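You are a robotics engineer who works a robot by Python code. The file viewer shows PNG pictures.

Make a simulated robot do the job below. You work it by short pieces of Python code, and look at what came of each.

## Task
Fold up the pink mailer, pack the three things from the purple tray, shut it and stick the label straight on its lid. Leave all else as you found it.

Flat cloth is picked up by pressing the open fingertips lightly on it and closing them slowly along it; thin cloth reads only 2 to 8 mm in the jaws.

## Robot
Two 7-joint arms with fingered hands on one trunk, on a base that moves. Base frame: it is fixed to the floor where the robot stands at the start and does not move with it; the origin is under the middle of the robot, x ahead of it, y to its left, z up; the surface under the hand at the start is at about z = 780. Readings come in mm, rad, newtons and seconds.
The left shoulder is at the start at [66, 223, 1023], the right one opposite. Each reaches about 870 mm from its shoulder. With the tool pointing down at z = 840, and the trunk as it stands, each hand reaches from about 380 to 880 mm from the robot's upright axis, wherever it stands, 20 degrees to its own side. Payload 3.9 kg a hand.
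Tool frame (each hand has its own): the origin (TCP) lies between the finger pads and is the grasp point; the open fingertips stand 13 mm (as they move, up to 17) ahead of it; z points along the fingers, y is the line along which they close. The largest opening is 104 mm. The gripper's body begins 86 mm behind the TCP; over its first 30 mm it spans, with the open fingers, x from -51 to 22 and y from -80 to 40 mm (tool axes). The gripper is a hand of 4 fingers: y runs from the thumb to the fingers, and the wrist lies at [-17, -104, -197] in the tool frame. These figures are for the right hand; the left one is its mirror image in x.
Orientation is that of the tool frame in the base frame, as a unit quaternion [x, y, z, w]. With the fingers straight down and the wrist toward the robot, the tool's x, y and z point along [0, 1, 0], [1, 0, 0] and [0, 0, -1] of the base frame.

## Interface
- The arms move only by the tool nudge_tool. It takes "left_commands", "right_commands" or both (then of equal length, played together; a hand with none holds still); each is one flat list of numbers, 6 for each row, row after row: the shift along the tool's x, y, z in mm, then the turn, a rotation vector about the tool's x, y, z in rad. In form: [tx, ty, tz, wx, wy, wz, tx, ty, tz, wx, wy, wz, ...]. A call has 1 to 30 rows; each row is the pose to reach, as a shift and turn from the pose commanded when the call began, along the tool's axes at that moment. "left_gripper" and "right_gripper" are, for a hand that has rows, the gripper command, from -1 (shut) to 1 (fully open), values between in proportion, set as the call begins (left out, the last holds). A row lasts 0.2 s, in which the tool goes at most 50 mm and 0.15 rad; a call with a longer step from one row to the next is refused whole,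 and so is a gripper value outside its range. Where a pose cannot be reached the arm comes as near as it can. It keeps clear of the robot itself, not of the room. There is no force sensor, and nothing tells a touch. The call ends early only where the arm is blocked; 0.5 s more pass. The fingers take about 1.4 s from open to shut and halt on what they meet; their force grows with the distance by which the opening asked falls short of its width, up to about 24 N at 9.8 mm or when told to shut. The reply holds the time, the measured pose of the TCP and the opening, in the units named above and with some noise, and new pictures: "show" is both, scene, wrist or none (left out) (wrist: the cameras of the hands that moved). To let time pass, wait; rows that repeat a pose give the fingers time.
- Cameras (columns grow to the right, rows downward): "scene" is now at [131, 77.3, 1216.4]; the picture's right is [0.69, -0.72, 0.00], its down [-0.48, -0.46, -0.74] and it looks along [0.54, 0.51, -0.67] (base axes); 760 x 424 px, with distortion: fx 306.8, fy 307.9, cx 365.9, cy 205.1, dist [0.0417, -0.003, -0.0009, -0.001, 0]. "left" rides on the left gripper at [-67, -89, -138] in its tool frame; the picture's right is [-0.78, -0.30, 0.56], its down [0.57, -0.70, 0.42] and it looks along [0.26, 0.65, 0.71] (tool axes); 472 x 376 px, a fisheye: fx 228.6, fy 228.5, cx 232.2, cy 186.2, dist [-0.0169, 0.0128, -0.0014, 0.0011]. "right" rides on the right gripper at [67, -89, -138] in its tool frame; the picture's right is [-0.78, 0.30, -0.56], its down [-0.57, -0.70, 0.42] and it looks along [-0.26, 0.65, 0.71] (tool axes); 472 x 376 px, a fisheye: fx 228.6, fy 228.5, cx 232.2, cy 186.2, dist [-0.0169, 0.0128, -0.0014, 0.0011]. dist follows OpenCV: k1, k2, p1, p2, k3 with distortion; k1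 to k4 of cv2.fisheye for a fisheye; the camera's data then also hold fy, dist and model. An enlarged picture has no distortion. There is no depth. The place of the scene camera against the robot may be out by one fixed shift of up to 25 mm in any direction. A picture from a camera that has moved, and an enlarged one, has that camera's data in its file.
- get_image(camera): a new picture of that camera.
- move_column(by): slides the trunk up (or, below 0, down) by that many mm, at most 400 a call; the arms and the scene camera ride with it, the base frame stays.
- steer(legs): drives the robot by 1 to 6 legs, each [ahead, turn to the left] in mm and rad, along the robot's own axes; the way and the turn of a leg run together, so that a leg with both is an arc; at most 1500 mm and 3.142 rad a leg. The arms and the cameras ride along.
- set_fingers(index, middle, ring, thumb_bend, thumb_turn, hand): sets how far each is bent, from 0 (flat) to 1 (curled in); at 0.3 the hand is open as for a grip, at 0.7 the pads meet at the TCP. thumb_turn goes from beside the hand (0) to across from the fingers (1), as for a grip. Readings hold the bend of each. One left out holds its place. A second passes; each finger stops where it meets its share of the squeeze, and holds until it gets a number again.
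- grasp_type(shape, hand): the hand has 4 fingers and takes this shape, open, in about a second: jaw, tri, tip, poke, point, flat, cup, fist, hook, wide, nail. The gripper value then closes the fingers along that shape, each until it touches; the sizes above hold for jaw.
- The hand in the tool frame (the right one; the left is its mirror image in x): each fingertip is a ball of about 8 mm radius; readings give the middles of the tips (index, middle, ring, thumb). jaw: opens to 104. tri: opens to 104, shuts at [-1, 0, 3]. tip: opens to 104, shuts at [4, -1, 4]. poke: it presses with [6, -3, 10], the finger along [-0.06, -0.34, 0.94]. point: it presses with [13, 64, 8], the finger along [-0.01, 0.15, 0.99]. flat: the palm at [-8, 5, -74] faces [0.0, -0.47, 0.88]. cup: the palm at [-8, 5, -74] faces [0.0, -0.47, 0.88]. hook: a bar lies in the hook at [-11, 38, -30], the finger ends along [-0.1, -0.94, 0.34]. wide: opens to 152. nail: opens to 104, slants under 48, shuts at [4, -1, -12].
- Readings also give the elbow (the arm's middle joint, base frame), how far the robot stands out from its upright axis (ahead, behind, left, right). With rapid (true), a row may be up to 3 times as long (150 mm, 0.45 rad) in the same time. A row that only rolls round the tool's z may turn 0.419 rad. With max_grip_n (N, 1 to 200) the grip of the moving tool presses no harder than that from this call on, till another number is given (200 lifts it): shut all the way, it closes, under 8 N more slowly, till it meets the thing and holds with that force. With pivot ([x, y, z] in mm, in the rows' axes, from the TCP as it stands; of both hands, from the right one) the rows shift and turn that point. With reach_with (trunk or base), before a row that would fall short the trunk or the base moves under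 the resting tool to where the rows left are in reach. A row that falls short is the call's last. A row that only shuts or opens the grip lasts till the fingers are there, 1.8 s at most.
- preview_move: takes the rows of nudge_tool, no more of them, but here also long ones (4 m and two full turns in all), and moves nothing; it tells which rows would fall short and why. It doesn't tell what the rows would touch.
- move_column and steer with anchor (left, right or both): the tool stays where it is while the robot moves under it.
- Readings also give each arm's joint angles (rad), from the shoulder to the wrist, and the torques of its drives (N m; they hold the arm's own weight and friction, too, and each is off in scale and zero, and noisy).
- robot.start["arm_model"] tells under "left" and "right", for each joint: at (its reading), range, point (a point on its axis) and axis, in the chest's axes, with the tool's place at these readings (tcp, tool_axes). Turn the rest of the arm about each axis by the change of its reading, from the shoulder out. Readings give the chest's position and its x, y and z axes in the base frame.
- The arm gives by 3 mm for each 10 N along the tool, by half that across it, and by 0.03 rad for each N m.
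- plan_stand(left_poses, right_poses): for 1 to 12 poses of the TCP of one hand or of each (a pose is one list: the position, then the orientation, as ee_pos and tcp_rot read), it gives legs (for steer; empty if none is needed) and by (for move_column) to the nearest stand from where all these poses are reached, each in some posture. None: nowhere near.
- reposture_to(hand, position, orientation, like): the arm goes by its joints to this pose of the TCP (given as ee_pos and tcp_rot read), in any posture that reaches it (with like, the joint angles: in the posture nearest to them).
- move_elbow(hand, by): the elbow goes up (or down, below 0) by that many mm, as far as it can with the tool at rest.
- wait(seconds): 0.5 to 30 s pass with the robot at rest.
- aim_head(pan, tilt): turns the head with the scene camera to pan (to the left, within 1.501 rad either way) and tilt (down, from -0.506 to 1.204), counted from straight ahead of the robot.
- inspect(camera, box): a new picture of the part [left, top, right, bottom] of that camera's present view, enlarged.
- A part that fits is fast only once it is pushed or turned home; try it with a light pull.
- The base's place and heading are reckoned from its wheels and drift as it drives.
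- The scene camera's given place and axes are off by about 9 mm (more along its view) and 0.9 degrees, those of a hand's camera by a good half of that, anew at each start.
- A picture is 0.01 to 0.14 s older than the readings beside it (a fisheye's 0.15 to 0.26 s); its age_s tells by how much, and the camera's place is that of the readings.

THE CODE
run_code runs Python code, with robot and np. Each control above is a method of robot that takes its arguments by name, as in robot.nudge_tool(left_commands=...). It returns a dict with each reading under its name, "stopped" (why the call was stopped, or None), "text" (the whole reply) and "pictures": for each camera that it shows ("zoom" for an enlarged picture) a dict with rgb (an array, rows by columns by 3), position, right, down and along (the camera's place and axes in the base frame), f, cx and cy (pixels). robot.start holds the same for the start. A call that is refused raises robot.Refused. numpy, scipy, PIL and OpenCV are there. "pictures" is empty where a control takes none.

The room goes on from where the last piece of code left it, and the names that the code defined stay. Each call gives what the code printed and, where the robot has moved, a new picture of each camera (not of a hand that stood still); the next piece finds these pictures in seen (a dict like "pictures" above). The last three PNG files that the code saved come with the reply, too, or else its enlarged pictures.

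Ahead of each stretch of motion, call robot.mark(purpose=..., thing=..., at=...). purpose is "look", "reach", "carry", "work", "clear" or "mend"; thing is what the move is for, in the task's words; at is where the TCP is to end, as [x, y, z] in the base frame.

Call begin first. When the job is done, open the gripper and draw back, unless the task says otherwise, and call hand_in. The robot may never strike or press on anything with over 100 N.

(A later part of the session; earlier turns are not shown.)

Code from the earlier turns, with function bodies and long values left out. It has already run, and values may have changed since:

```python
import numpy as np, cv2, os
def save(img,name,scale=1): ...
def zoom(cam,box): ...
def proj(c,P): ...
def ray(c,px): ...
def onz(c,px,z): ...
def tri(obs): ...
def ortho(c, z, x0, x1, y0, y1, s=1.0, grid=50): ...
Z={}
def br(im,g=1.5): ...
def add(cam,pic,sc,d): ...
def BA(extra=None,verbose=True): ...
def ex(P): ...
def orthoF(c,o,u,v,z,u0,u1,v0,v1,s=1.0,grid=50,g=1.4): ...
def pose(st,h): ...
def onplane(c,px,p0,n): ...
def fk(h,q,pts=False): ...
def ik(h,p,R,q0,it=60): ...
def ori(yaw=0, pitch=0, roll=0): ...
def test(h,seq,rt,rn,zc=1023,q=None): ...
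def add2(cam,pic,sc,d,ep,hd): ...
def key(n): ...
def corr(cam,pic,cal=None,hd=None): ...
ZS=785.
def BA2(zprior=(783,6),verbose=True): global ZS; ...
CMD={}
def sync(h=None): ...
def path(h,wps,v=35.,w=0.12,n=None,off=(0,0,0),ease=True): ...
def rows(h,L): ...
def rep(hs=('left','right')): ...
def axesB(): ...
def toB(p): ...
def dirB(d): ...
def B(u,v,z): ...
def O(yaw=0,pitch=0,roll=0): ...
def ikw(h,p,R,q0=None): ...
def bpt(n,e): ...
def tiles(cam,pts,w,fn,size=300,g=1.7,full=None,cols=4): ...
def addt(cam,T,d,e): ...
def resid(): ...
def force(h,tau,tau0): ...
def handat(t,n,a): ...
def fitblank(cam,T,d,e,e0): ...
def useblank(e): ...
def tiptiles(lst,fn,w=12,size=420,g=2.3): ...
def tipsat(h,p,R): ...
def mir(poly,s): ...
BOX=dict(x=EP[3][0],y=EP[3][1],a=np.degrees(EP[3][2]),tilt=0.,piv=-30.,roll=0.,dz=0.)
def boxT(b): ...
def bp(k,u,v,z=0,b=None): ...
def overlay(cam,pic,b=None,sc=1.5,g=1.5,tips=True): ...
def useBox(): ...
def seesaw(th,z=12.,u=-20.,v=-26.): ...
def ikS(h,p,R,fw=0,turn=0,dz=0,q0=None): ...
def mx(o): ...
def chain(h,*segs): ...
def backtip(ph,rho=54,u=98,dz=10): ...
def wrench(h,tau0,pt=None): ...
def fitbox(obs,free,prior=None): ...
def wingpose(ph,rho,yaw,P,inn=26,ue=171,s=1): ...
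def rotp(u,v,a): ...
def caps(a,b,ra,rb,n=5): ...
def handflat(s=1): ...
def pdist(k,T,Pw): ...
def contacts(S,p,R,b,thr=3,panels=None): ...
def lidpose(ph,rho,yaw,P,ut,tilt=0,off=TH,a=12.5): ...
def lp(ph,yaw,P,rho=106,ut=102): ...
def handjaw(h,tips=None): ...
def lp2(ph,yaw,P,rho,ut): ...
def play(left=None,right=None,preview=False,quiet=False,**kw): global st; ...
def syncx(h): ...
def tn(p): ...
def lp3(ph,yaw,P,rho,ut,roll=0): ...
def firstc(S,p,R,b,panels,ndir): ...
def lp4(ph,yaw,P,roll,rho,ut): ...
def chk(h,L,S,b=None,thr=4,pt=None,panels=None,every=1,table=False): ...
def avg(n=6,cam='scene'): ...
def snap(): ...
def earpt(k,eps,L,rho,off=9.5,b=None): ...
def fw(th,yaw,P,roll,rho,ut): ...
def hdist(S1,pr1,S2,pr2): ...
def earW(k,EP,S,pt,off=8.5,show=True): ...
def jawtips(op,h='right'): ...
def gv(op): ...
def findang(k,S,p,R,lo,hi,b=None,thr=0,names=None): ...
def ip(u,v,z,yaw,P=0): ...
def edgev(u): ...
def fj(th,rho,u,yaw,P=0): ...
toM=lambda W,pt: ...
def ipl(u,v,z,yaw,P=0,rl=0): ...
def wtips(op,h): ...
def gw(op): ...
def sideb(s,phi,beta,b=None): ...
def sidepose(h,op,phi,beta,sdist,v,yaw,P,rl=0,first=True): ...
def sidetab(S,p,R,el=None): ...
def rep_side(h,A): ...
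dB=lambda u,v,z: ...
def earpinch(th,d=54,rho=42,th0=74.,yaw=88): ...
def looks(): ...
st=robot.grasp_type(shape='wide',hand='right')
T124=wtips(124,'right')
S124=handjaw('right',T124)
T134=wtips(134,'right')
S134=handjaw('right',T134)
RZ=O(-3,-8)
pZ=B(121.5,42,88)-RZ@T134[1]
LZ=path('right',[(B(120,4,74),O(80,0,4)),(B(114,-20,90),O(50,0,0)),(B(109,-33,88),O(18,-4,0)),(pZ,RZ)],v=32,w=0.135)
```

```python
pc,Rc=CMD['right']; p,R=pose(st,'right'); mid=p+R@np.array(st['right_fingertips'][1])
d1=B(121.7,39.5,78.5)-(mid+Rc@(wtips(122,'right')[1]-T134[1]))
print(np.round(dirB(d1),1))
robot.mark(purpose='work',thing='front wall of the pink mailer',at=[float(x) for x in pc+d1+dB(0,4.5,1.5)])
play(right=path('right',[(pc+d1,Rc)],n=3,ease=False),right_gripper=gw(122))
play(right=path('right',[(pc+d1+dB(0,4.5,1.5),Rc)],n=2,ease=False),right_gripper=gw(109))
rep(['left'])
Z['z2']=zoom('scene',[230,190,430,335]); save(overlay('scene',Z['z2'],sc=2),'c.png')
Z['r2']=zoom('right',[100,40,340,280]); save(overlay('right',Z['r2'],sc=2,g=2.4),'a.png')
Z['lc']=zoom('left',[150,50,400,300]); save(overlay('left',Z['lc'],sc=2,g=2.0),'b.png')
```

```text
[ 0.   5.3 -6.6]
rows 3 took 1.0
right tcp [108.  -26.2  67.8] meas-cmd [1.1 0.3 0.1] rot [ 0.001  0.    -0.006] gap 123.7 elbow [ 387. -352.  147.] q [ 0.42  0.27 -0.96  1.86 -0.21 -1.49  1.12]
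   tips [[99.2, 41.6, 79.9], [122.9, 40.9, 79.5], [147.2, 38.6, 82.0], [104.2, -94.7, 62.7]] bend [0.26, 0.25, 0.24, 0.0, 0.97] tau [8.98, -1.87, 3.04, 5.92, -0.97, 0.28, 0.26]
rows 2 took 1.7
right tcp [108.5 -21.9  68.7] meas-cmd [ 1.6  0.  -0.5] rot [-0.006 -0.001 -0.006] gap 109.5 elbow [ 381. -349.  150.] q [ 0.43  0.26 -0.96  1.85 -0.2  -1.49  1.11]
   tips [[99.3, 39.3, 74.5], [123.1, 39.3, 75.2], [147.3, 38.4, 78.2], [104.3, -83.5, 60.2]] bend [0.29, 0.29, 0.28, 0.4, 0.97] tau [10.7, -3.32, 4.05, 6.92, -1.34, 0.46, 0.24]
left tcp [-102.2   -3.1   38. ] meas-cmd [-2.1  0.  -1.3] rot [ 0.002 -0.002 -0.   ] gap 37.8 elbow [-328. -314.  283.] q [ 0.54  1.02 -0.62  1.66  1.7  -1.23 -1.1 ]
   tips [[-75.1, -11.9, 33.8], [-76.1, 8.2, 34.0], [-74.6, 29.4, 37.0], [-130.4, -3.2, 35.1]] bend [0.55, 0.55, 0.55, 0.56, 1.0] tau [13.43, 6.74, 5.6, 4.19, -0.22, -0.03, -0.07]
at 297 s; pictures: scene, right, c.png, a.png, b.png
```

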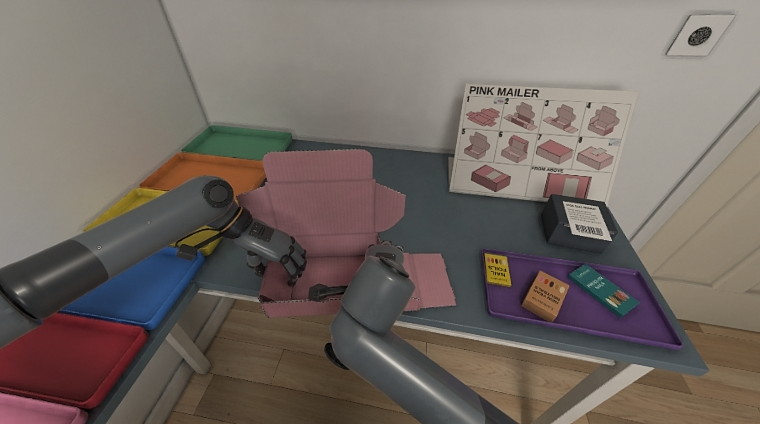

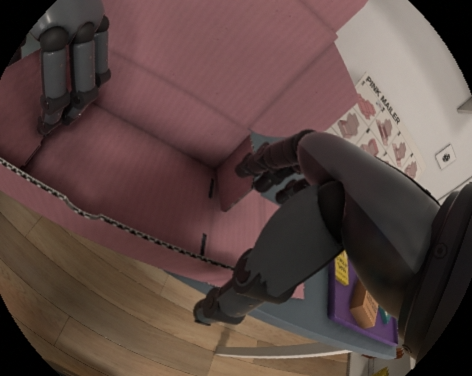

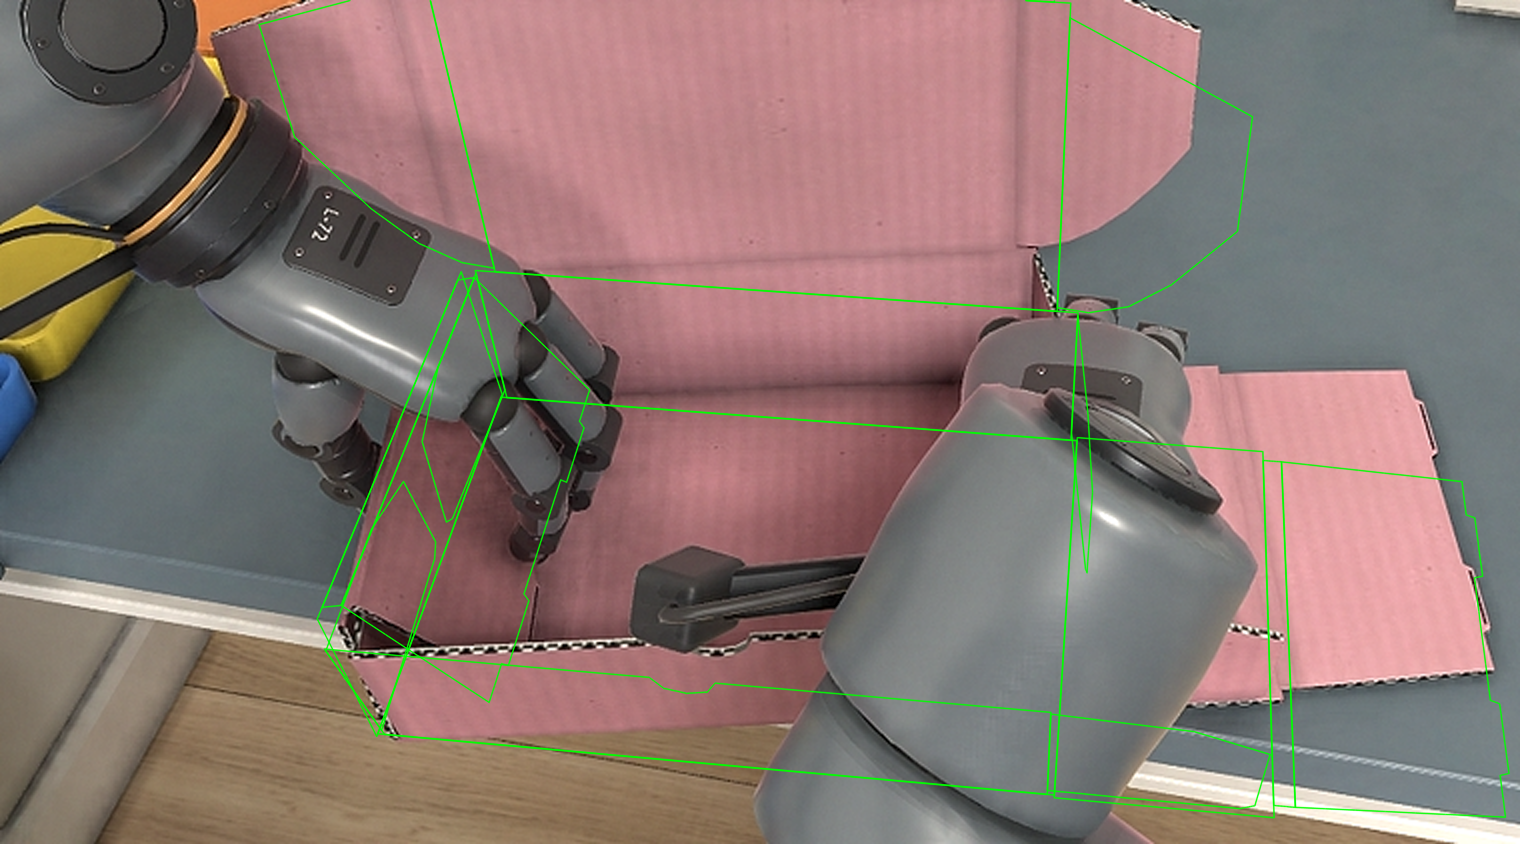

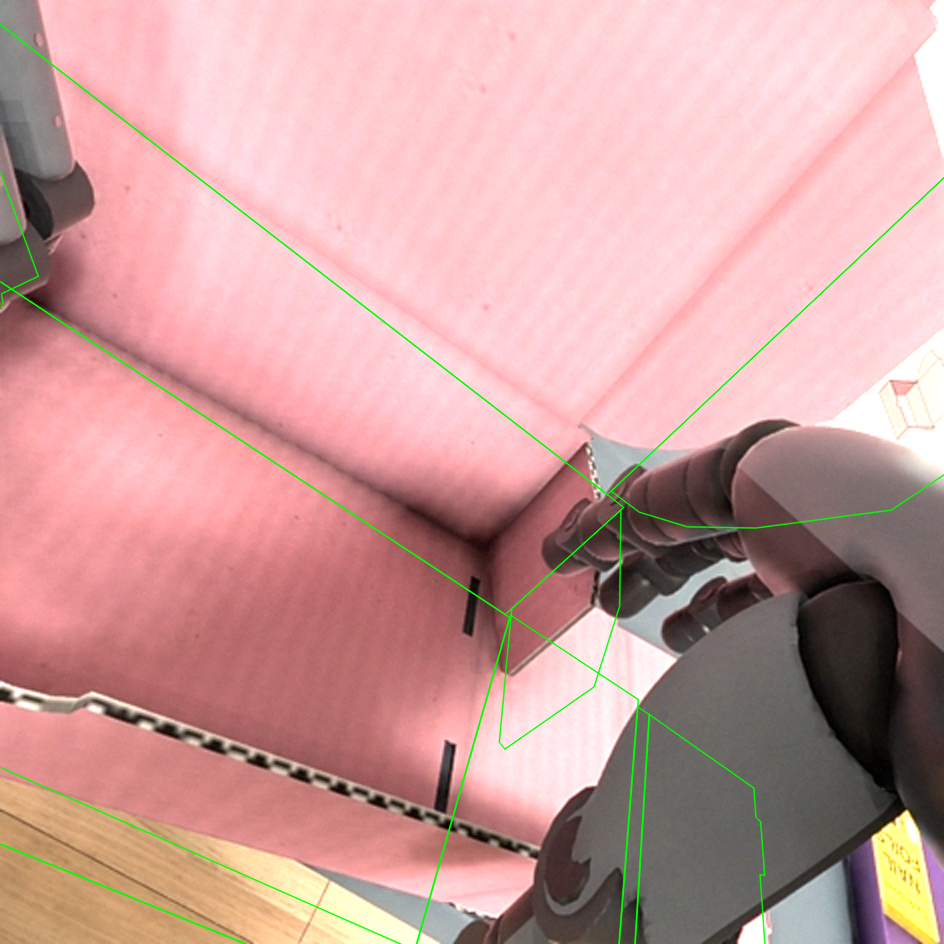

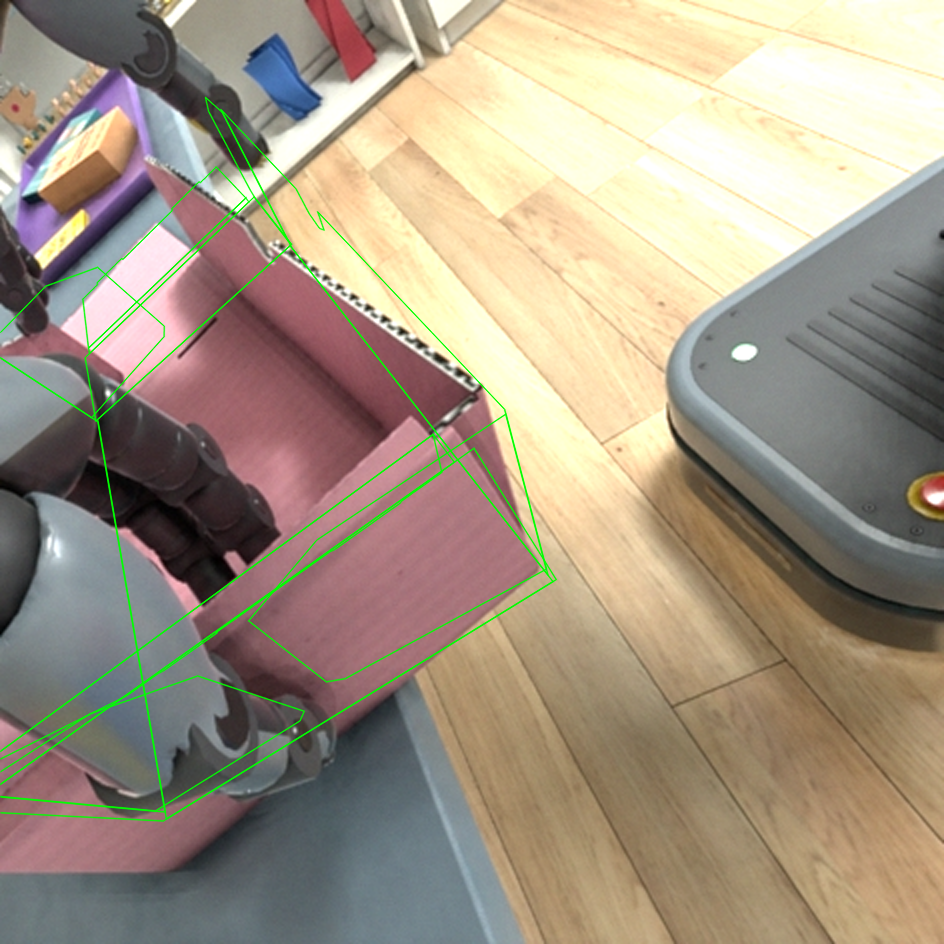

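```python
Z['s1']=zoom('scene',[240,270,300,330]); save(br(Z['s1']['rgb'],2.0),'b.png',1.6)
Z['r1']=zoom('right',[0,70,130,200]); save(br(Z['r1']['rgb'],2.8),'a.png',2)
Z['l1']=zoom('left',[230,120,330,220]); save(br(Z['l1']['rgb'],2.2),'c.png',2)
```

```text
at 297 s; pictures: b.png, a.png, c.png
```

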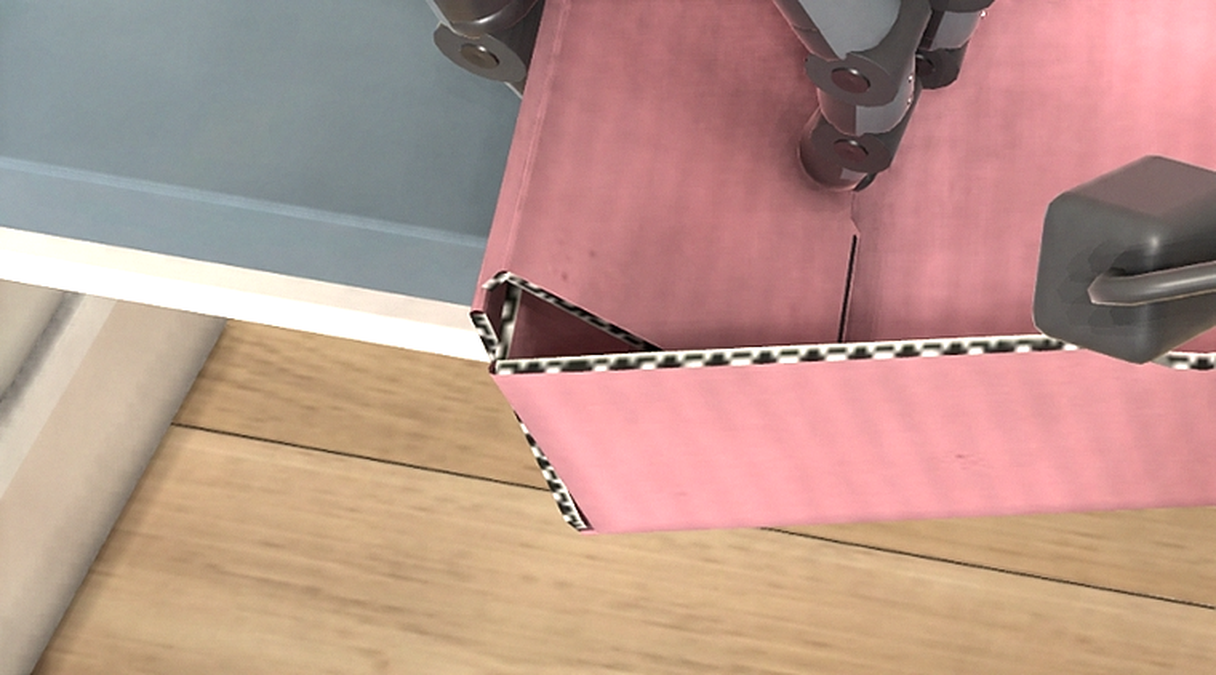

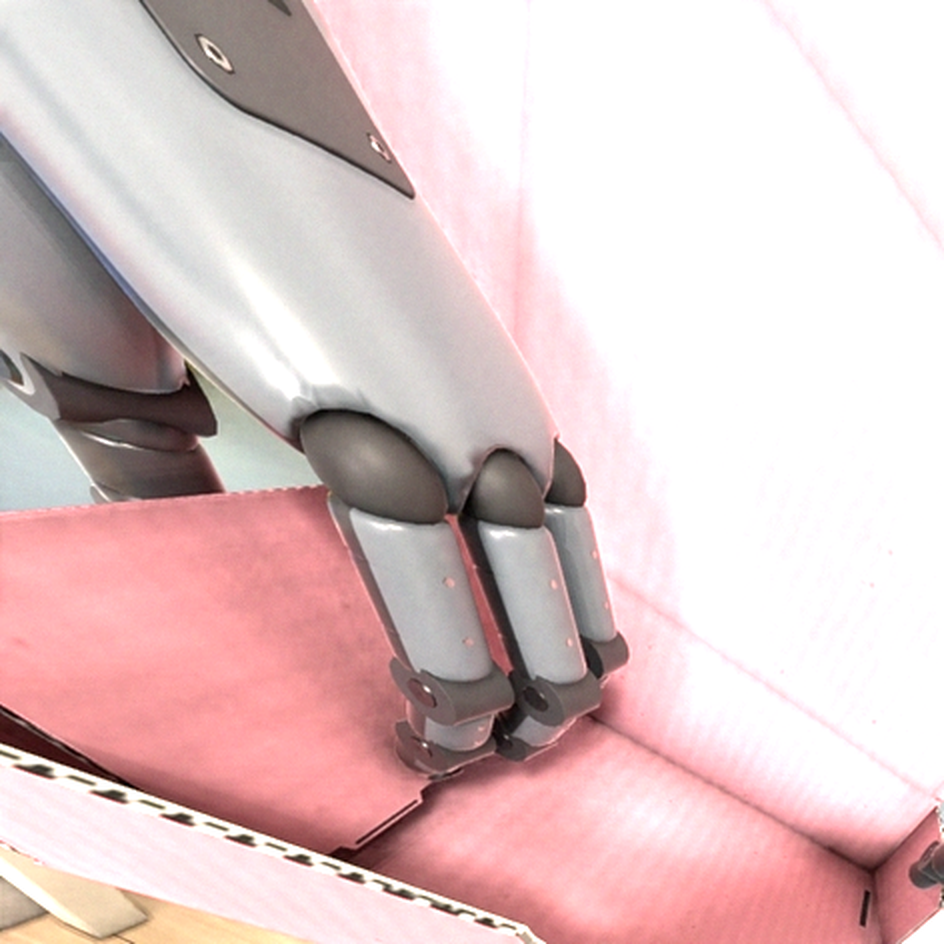

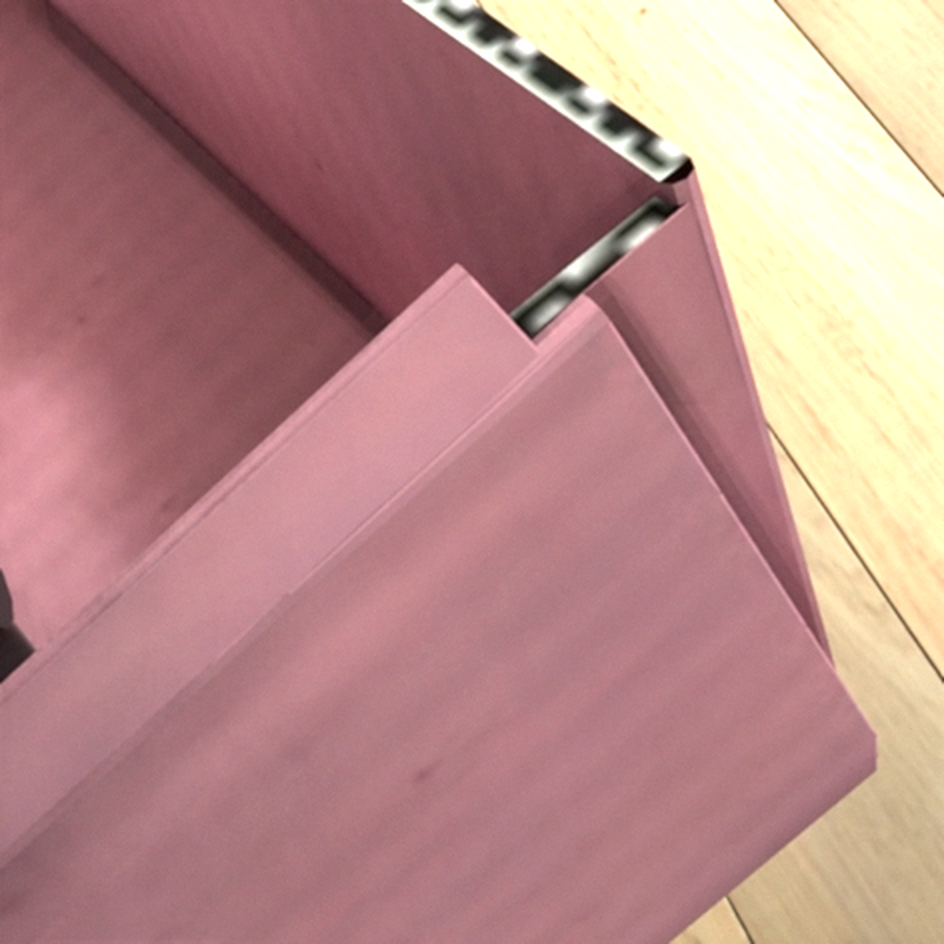

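```python
BOX.update(a=27.)
obs=[('scene',Z['s1'],1.6,{('F',-115.6,-146.4,0):(497,360),('iL',-199,-71,-3):(503,271),('oL',-191.8,-75.3,-3):(471,313),('iL',-272,-26,-3):(860,235),('F',-115.6,-74.3,-3):(592,532)}),
('scene',Z['z2'],2,{('lid',107.8,148,0):(1018,245),('wR',171,263.5,-1.5):(1200,29),('wL',-171,263.5,0):(212,36),('oR',191.8,75.8):(1217,366),('iR',268.9,68.6):(1407,371),('iR',268.9,-67.8):(1494,668),('oR',191.8,-75.3):(1281,699),('eFR',184.6,-128.4,-1.5):(1283,637)}),
('left',Z['l1'],2,{('oL',-191.8,-75.3,-3):(600,312),('tL',-199,-71,-3):(465,272),('tL',-191.8,-71,-3):(537,345),('F',-115.6,-146.4,0):(662,181),('F',-115.6,-146.4,-3):(692,160),('oL',-118,-75.3,-3):(876,740)}),
('right',Z['r1'],2,{('iL',-272,-26,-3):(422,803),('iL',-272,-52,-3):(350,850)}),
('right',Z['r2'],2,{('eBR',184.6,130,-1.5):(596,604),('eBR',184.6,83,-1.5):(510,674),('floor',111.6,-25):(450,742),('floor',111.6,25):(468,634),('floor',111.6,53):(476,578)})]
fitbox(obs,['x','y','a','F','Bk','lid','eBR','eFR','oL','tL','iL'])
useBox(); rep()
save(overlay('scene',Z['z2'],sc=2),'c.png'); save(overlay('left',Z['l1'],sc=2,g=2.0),'b.png'); save(overlay('scene',Z['s1'],sc=1.6,g=2),'a.png')
print([round(edgev(u_),1) for u_ in (-118,0,118,269)])
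```

```text
{'x': 251.0, 'y': 465.9, 'a': 27.5, 'F': 83.1, 'Bk': 87.3, 'lid': -0.5, 'eBR': 81.8, 'eFR': -0.5, 'oL': 87.9, 'tL': 68.5, 'iL': 82.6} origin in frame [-4.4 15.4] rms 1.15
left tcp [-99.5  -4.2  38. ] meas-cmd [-2.   0.3 -1.3] rot [ 0.001 -0.003 -0.   ] gap 37.8 elbow [-367. -280.  283.] q [ 0.54  1.02 -0.62  1.66  1.7  -1.23 -1.1 ]
   tips [[-73.9, -16.9, 33.8], [-72.1, 3.2, 34.0], [-67.5, 23.9, 37.0], [-127.4, -0.3, 35.1]] bend [0.55, 0.55, 0.55, 0.56, 1.0] tau [13.43, 6.74, 5.6, 4.19, -0.22, -0.03, -0.07]
right tcp [106.4 -53.1  68.7] meas-cmd [ 1.6 -0.2 -0.5] rot [-0.006 -0.    -0.006] gap 109.5 elbow [ 329. -415.  150.] q [ 0.43  0.26 -0.96  1.85 -0.2  -1.49  1.11]
   tips [[106.0, 8.8, 74.5], [129.6, 5.4, 75.2], [153.4, 1.1, 78.2], [93.3, -113.4, 60.2]] bend [0.29, 0.29, 0.28, 0.4, 0.97] tau [10.7, -3.32, 4.05, 6.92, -1.34, 0.46, 0.24]
[np.float64(-20.9), np.float64(-47.7), np.float64(-74.5), np.float64(-108.7)]
at 297 s; pictures: c.png, b.png, a.png
```

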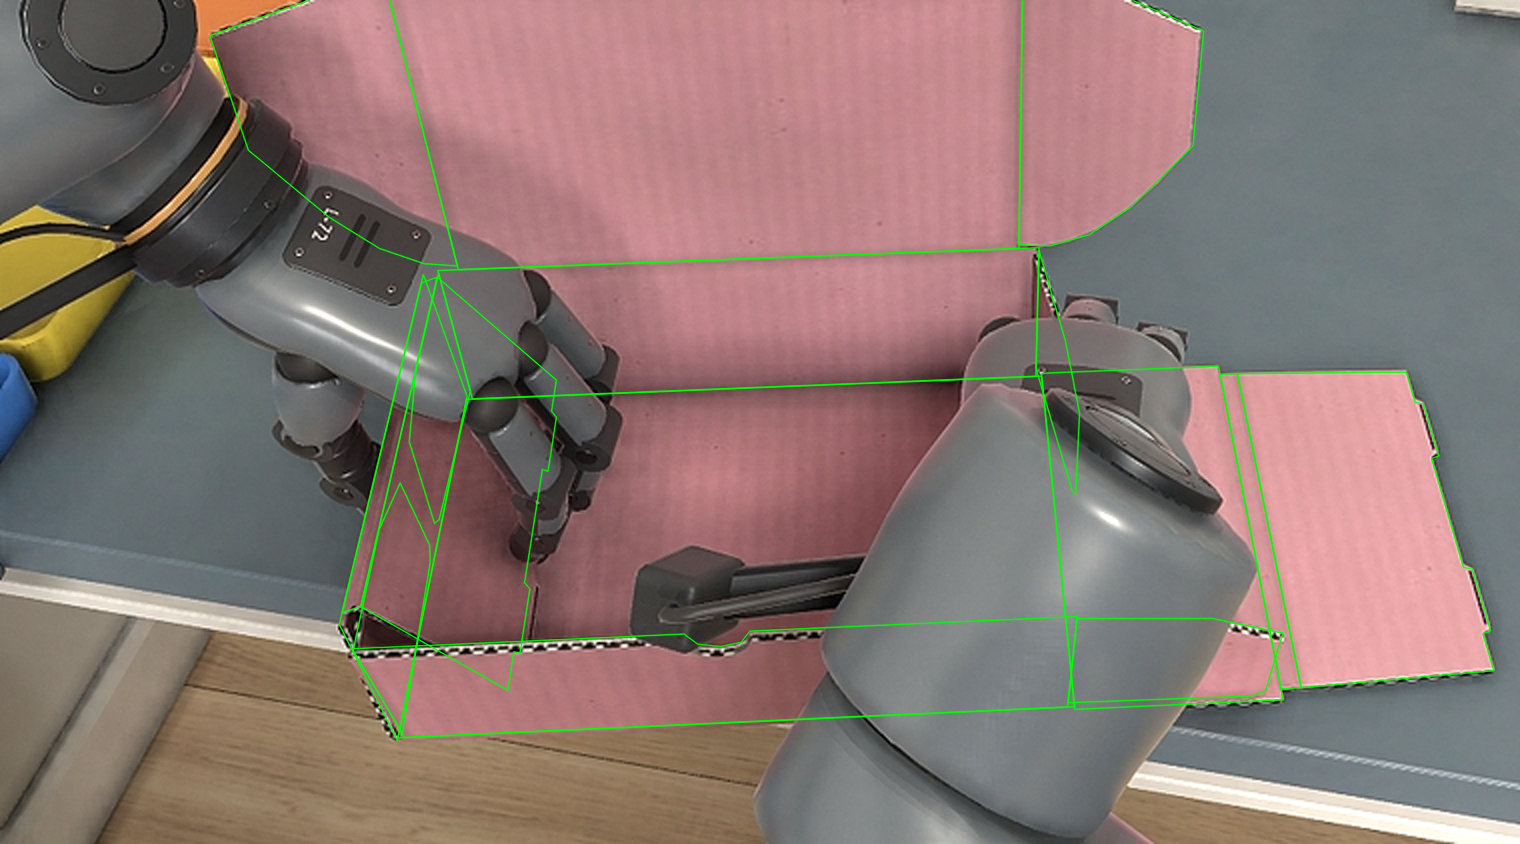

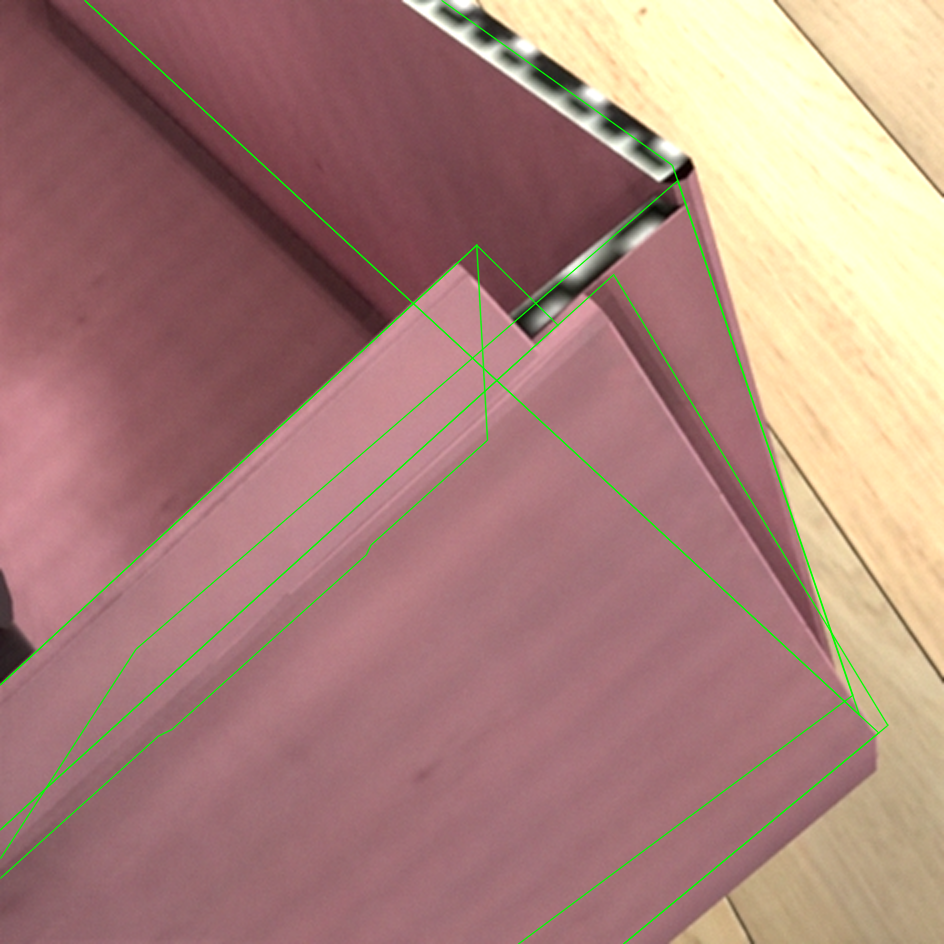

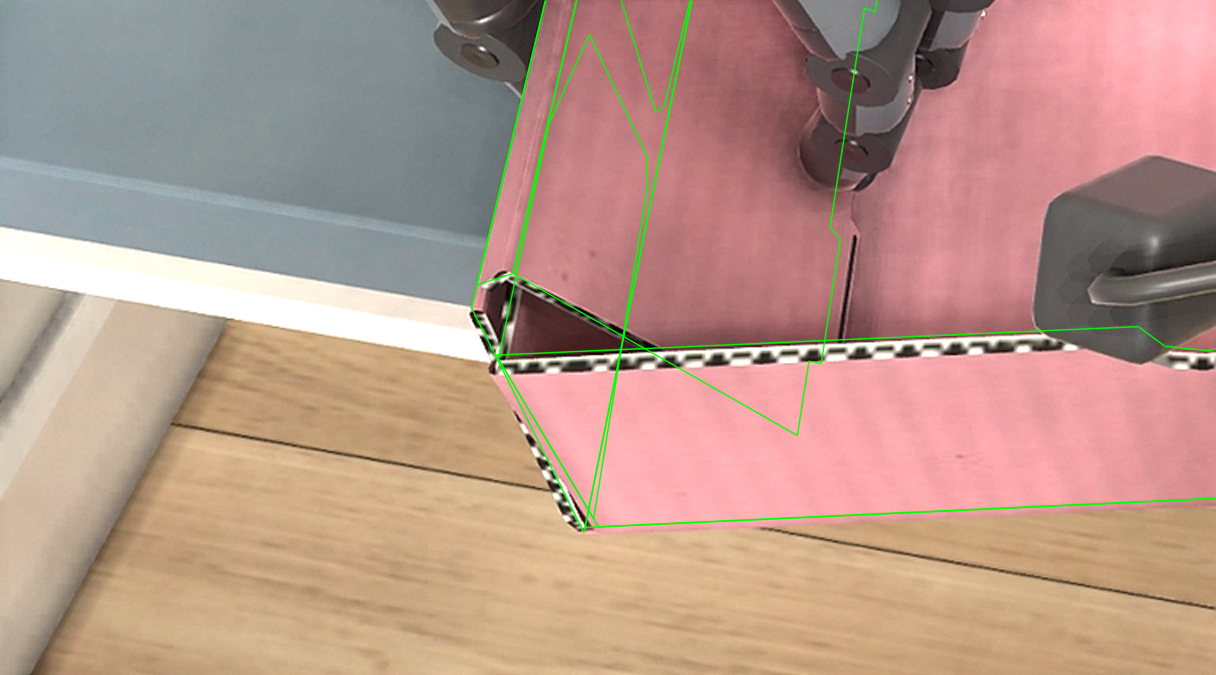

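```python
print([(j['range']) for j in robot.start['arm_model']['right']['joints']] if 'joints' in robot.start['arm_model']['right'] else robot.start['arm_model']['right'])
for op,yaw,P_ in [(60,0,15),(60,0,25),(70,0,20),(70,20,20),(80,0,20),(50,0,25)]:
    T=jawtips(op); S=handjaw('right',T); R=O(yaw,P_)
    p=B(85,-100,0)-R@T[3]; p=p+np.array([0,0,ZS+8-min((p+R@t)[2] for t in T[:3])])
    out=[]
    for Fa in (83,90):
        b=dict(BOX); b['F']=Fa
        pp,d=firstc([x for x in S if x[0]=='thumb'],p,R,b,['F'],-dB(0,-1,0)*-1)
        out.append((np.round(toB(pp+R@T[3]),1),d[3]))
    q,e,er,el=ikw('right',pp,R)
    print(op,yaw,P_,out,np.round([toB(pp+R@t) for t in T[:3]]).tolist(),'e',round(e,1),np.round(q,2),np.round(toB(el)))
```

```text
{'at': [1.74271, 0.64804, -1.16413, 1.67953, -1.93173, 1.59855, -1.76749], 'range': [[-1.15192, 2.96706], [-0.40143, 2.56563], [-2.56563, 2.56563], [0.03491, 2.51327], [-2.86234, 2.86234], [-2.00713, 2.00713], [-3.00197, 3.00197]], 'point': [[69.9, -153.7, 0.1], [90.1, -216.1, 23.0], [170.4, -240.3, 45.1], [365.1, -268.2, 101.7], [408.5, -166.4, 125.0], [392.5, 72.8, 121.1], [425.6, 72.9, 77.2]], 'axis': [[0.0, -0.9554, 0.2954], [0.1712, -0.291, -0.9413], [0.9261, -0.2784, 0.2545], [-0.2902, -0.0949, 0.9522], [0.1391, 0.9803, 0.14], [-0.7833, 0.1954, -0.5902], [0.6019, 0.0005, -0.7986]], 'slides': [False, False, False, False, False, False, False], 'tcp': [496.9, 89.7, -75.4], 'tool_axes': [[-0.0003, 1.0, 0.0003], [1.0, 0.0003, 0.0], [0.0, 0.0003, -1.0]]}
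60 0 15 [(array([  85. , -104.5,   32.8]), array([  83., -145.,  -15.])), (array([ 85. , -96. ,  32.8]), array([  83., -142.,  -15.]))] [[75.0, -22.0, 11.0], [96.0, -23.0, 11.0], [118.0, -22.0, 15.0]] e 0.0 [ 0.88  0.47 -1.2   1.73  0.62 -1.4   1.18] [ 379. -322.  245.]
60 0 25 [(array([  85. , -108.7,   45.2]), array([  83., -155.,  -12.])), (array([  85. , -100.6,   45.2]), array([  83., -153.,  -13.]))] [[75.0, -32.0, 11.0], [96.0, -32.0, 11.0], [118.0, -30.0, 15.0]] e 0.0 [ 1.08  0.5  -1.31  1.65  0.96 -1.37  1.19] [ 377. -290.  296.]
70 0 20 [(array([  85. , -108.5,   42.7]), array([  83., -153.,  -13.])), (array([  85. , -100.2,   42.7]), array([  83., -151.,  -14.]))] [[75.0, -20.0, 12.0], [96.0, -20.0, 11.0], [118.0, -18.0, 15.0]] e 0.0 [ 0.99  0.49 -1.26  1.69  0.8  -1.39  1.19] [ 379. -303.  274.]
70 20 20 [(array([  85. , -107.2,   42.7]), array([  79., -153.,  -13.])), (array([ 85. , -98.8,  42.7]), array([  79., -151.,  -14.]))] [[48.0, -27.0, 12.0], [68.0, -19.0, 11.0], [88.0, -11.0, 15.0]] e 0.0 [ 1.01  0.47 -1.26  1.66  0.87 -1.3   0.85] [ 373. -298.  277.]
80 0 20 [(array([  85. , -108. ,   46.2]), array([  83., -156.,  -11.])), (array([  85. , -100. ,   46.2]), array([  83., -154.,  -13.]))] [[74.0, -10.0, 12.0], [96.0, -10.0, 11.0], [119.0, -9.0, 15.0]] e 0.0 [ 1.    0.48 -1.25  1.67  0.81 -1.38  1.19] [ 377. -301.  275.]
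50 0 25 [(array([  85. , -109. ,   40.8]), array([  83., -152.,  -14.])), (array([  85. , -100.5,   40.8]), array([  83., -149.,  -15.]))] [[76.0, -41.0, 11.0], [96.0, -41.0, 11.0], [117.0, -39.0, 15.0]] e 0.0 [ 1.07  0.5  -1.31  1.67  0.96 -1.38  1.2 ] [ 379. -292.  294.]
at 297 s; pictures: none, as the robot has not moved
```

```python
T60=jawtips(60); S60=handjaw('right',T60); piv=T60[1]
def pinpose(P_,v=-24,u=82,z=11.): 
    R=O(0,P_); return B(u,v,z)-R@piv,R
for P_ in (2,6,10,14,18,22):
    p,R=pinpose(P_); c=[]
    for Fa in (83,90):
        b=dict(BOX); b['F']=Fa; c.append({k[0]+'-'+k[1]:v for k,v in contacts(S60,p,R,b,12,['F','eBR','eFR']).items() if k[1]!='table'})
    print(P_,np.round(toB(p)),np.round(toB(p+R@T60[3])),c)
print(syncx('left'),syncx('right'))
```

```text
2 [ 71. -62.  20.] [  71. -100.   16.] [{'thumb-F': (1.7, [68, -154, -16])}, {'thumb-F': (9.8, [68, -151, -26])}]
6 [ 71. -61.  23.] [  71. -100.   21.] [{'thumb-F': (0.2, [68, -147, -16])}, {'thumb-F': (6.9, [68, -156, -21])}]
10 [ 71. -60.  25.] [ 71. -99.  26.] [{'thumb-F': (-3.6, [69, -151, -11])}, {'thumb-F': (4.6, [69, -149, -20])}]
14 [ 71. -59.  28.] [ 71. -98.  32.] [{'thumb-F': (-5.9, [69, -143, -9])}, {'thumb-F': (1.7, [68, -154, -16])}]
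18 [ 71. -58.  30.] [ 71. -96.  37.] [{'thumb-F': (-10.6, [69, -147, -4])}, {'thumb-F': (-1.9, [69, -146, -13])}]
22 [ 71. -56.  33.] [ 71. -94.  42.] [{'ring-eBR': (11.9, [191, 130, 21]), 'thumb-F': (-9.7, [70, -139, -5])}, {'ring-eBR': (11.9, [191, 130, 21]), 'thumb-F': (-5.3, [69, -150, -9])}]
left cmd offset [-0.9 -1.1 -0.4]
right cmd offset [ 0.2  0.4 -0.6]
[-1.349  0.311 -0.45 ] [ 0.431 -0.003 -0.608]
at 297 s; pictures: scene
```

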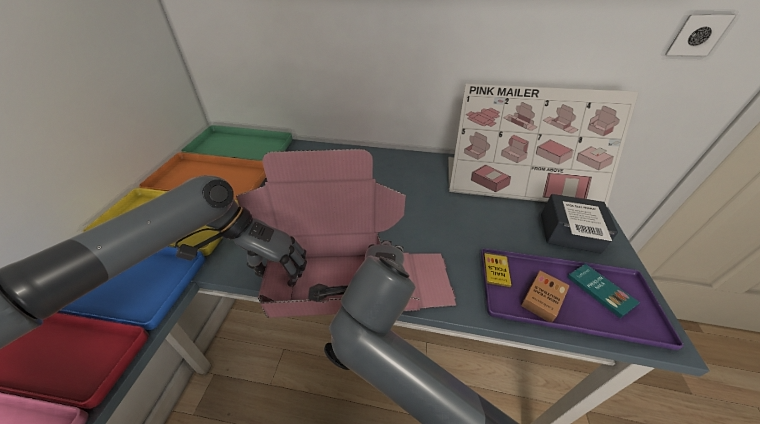

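```python
p0_,R0p=pinpose(0,-26,z=4.5)
LA1=path('right',[(B(76,-64,68),O(-3,-3))],n=3,ease=False)
pl,Rl=pose(st,'left'); off=pl-CMD['left'][0]
LLa=path('left',[(B(-100,-1,37.5)-off,O(-90,0))],n=3,ease=False)
chk('right',LA1,handjaw('right'),thr=6)
robot.mark(purpose='reach',thing='front wall of the pink mailer',at=[float(x) for x in p0_])
play(left=LLa,right=LA1,quiet=True)
LA2=path('right',[(p0_+dB(0,0,25),R0p),(p0_,R0p)],n=4)
play(right=LA2,right_gripper=gv(60)*0+gw(60))
p1_,R1p=pinpose(17,-25,z=4.5)
robot.mark(purpose='work',thing='front wall of the pink mailer',at=[float(x) for x in p1_])
play(right=path('right',[(p1_+R1p@piv,R1p)],n=4,off=piv))
rep(['left'])
Z['s1']=zoom('scene',[240,270,300,330]); save(overlay('scene',Z['s1'],sc=1.6,g=2),'b.png')
Z['r2']=zoom('right',[0,40,300,340]); save(overlay('right',Z['r2'],sc=2,g=2.4),'a.png')
Z['l1']=zoom('left',[230,120,330,220]); save(overlay('left',Z['l1'],sc=2,g=2.2),'c.png')
```

```text
0 [ 95 -57  69] e0 q4 1.86 el [ 334 -411  152] {}
1 [ 86 -60  68] e0 q4 1.87 el [ 343 -399  161] {}
2 [ 76 -64  68] e0 q4 1.89 el [ 359 -381  179] {}
rows 4 took 1.3
right tcp [ 70.1 -60.2  14.8] meas-cmd [-0.9  3.8  2.4] rot [ 0.008 -0.002 -0.007] gap 62.9 elbow [ 322. -413.  148.] q [ 0.43  0.24 -0.99  1.74 -0.04 -1.36  0.98]
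   tips [[60.6, -21.9, 10.3], [81.4, -22.0, 11.6], [103.3, -22.6, 14.9], [70.0, -100.3, 12.0]] bend [0.46, 0.47, 0.47, 0.45, 1.0] tau [7.73, -3.69, 2.14, 5.39, -0.14, -0.05, 0.15]
rows 4 took 1.3
right tcp [ 71.6 -58.9  25.3] meas-cmd [0.6 0.2 2.1] rot [ 0.004  0.003 -0.002] gap 59.9 elbow [ 318. -359.  182.] q [ 0.64  0.21 -0.92  1.62  0.36 -1.56  0.92]
   tips [[62.2, -23.3, 10.8], [82.8, -22.6, 9.9], [104.5, -22.9, 14.0], [71.6, -97.3, 33.3]] bend [0.48, 0.46, 0.47, 0.47, 0.99] tau [10.84, -1.95, 3.67, 4.47, -0.53, 0.21, 0.16]
left tcp [-99.6  -0.3  38.1] meas-cmd [-1.6  1.  -0.7] rot [ 0.     0.    -0.007] gap 38.0 elbow [-374. -288.  282.] q [ 0.5   1.05 -0.61  1.71  1.65 -1.14 -0.95]
   tips [[-72.9, -9.8, 34.4], [-72.6, 10.5, 34.3], [-72.0, 32.1, 37.0], [-127.8, -0.3, 35.8]] bend [0.56, 0.55, 0.55, 0.56, 1.0] tau [13.9, 5.65, 5.73, 4.88, -0.1, 0.25, 0.03]
at 301 s; pictures: scene, right, left, b.png, a.png, c.png
```

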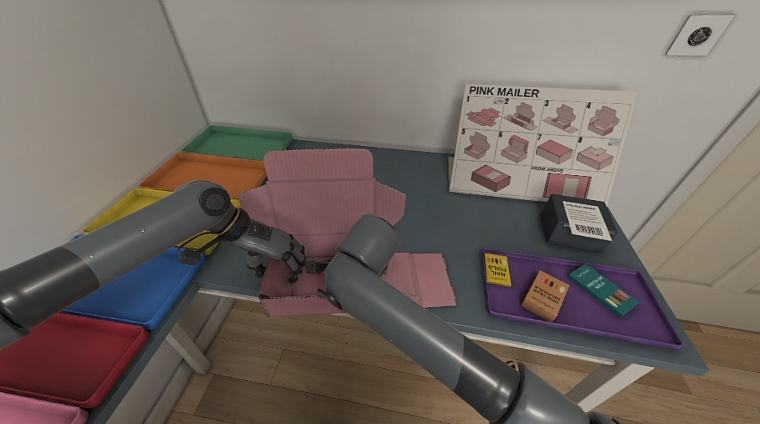

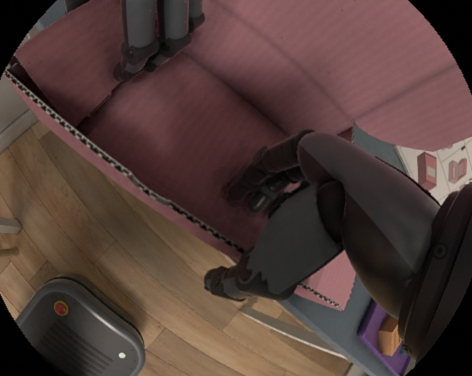

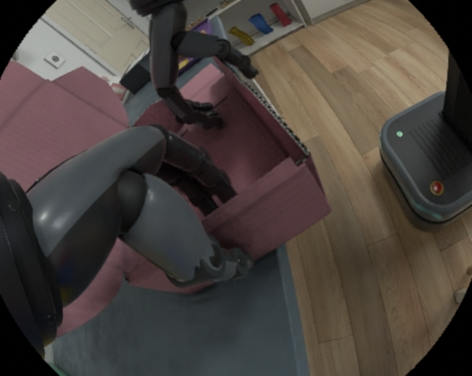

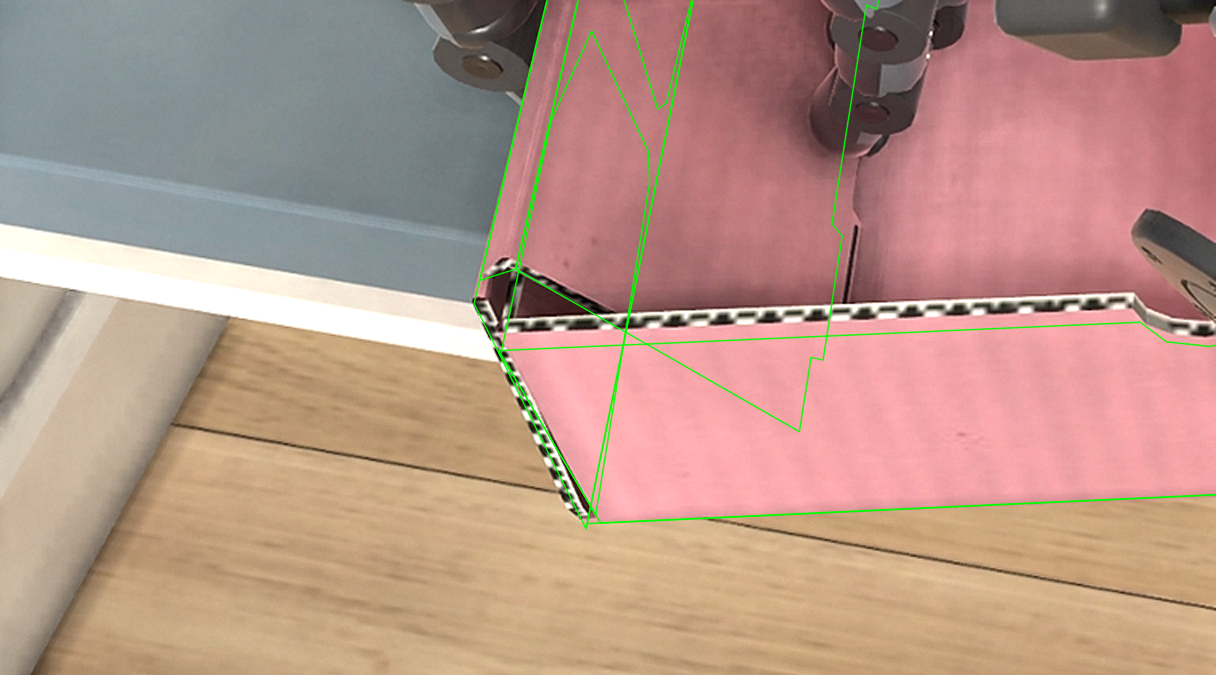

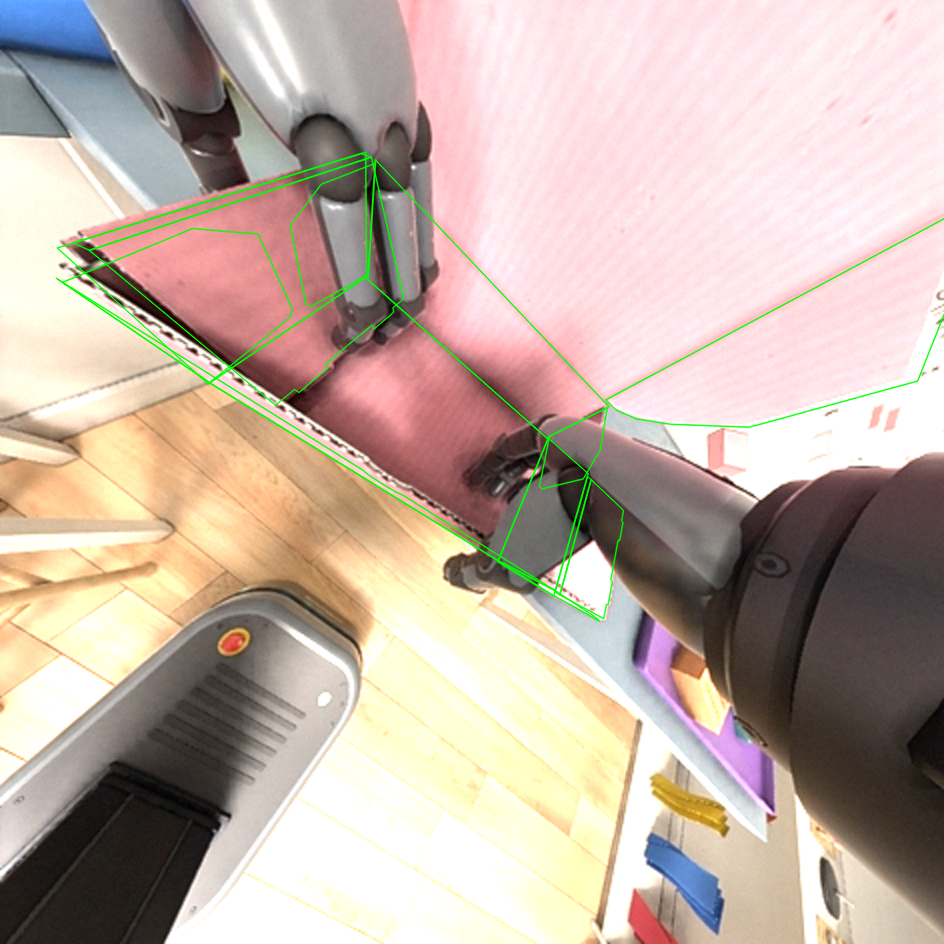

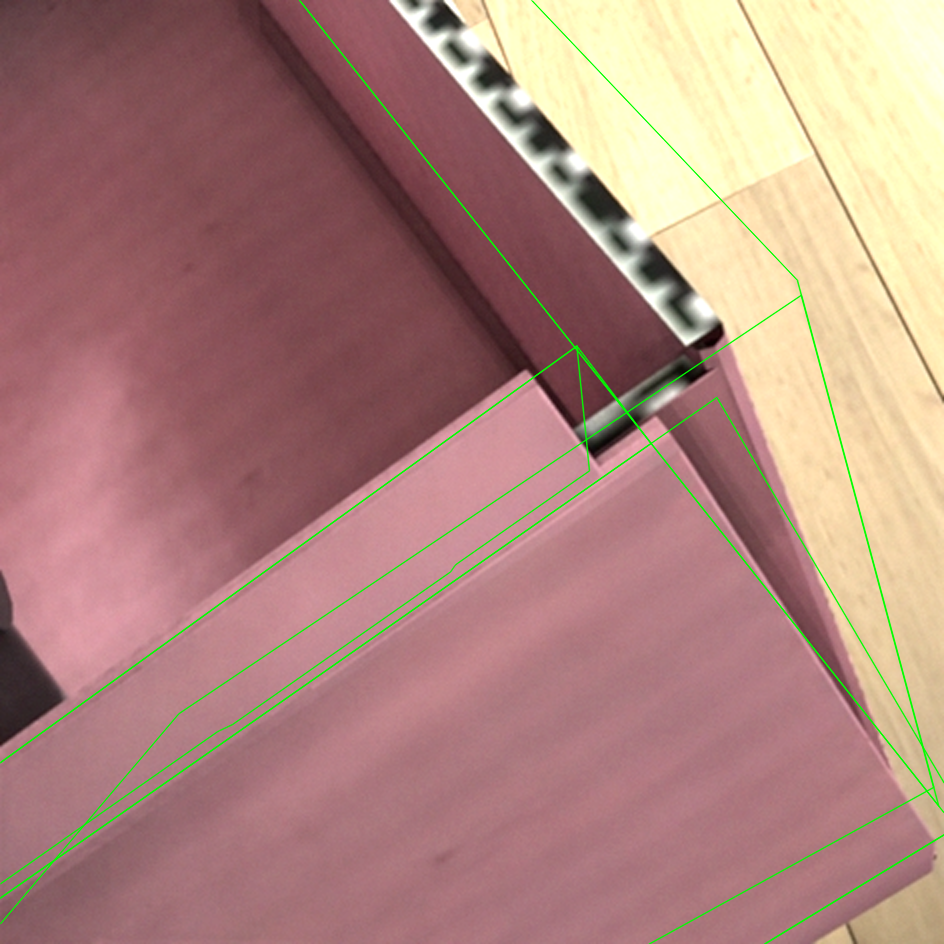

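```python
p1_,R1p=pinpose(22.5,-25,z=2.5)
robot.mark(purpose='work',thing='front wall of the pink mailer',at=[float(x) for x in p1_])
play(right=path('right',[(p1_+R1p@piv,R1p)],n=2,off=piv,ease=False),quiet=True)
pc,Rc=CMD['left']; tg=pc+dB(-11,0,-2)
robot.mark(purpose='work',thing='left inner wall of the pink mailer',at=[float(x) for x in tg])
play(left=[(pc+dB(-8,0,-1.5),Rc),(tg,Rc),(tg,Rc),(tg,Rc)],left_gripper=-1)
print(st['text'][:300]); rep(['right'])
Z['s1']=zoom('scene',[240,270,300,330]); save(overlay('scene',Z['s1'],sc=1.6,g=2),'b.png')
Z['r2']=zoom('right',[0,0,220,220]); save(br(Z['r2']['rgb'],2.6),'a.png',2)
Z['l1']=zoom('left',[230,120,330,220]); save(br(Z['l1']['rgb'],2.2),'c.png',2)
```

```text
rows 4 took 1.3
left tcp [-113.1   -0.4   33.2] meas-cmd [-4.2  0.9 -3.6] rot [ 0.001  0.004 -0.005] gap 15.8 elbow [-377. -293.  284.] q [ 0.48  1.06 -0.6   1.7   1.66 -1.14 -0.98]
   tips [[-101.4, -9.0, 30.9], [-100.5, 10.7, 31.3], [-98.6, 30.7, 32.2], [-124.1, 0.7, 32.3]] bend [0.68, 0.67, 0.65, 0.65, 1.0] tau [16.13, 4.82, 6.25, 7.91, 1.19, 0.5, 0.13]
time_s: 303.1
left_ee_pos: [198.5, 566.1, 813.4]
left_tcp_rot: [0.972, 0.235, 0.0, -0.002]
left_finger_gap: 15.8
left_shape: wide
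left_bend: [0.68, 0.67, 0.65, 0.65, 1.0]
left_fingertips: [[-8.6, 11.8, 2.2], [11.1, 12.6, 1.9], [31.1, 14.4, 1.0], [1.0, -11.0, 0.9]]
left_joint angles: [0.483, 1.059, -
right tcp [ 71.3 -56.2  28.4] meas-cmd [0.3 0.9 4.1] rot [ 0.013  0.002 -0.003] gap 59.9 elbow [ 318. -343.  197.] q [ 0.72  0.22 -0.93  1.55  0.5  -1.59  0.93]
   tips [[61.2, -23.2, 10.9], [81.8, -22.1, 10.5], [104.3, -21.3, 14.0], [71.3, -93.7, 39.8]] bend [0.48, 0.47, 0.47, 0.47, 0.99] tau [10.23, -1.93, 2.91, 3.87, -0.27, 0.5, 0.16]
at 303 s; pictures: scene, right, left, b.png, a.png, c.png
```

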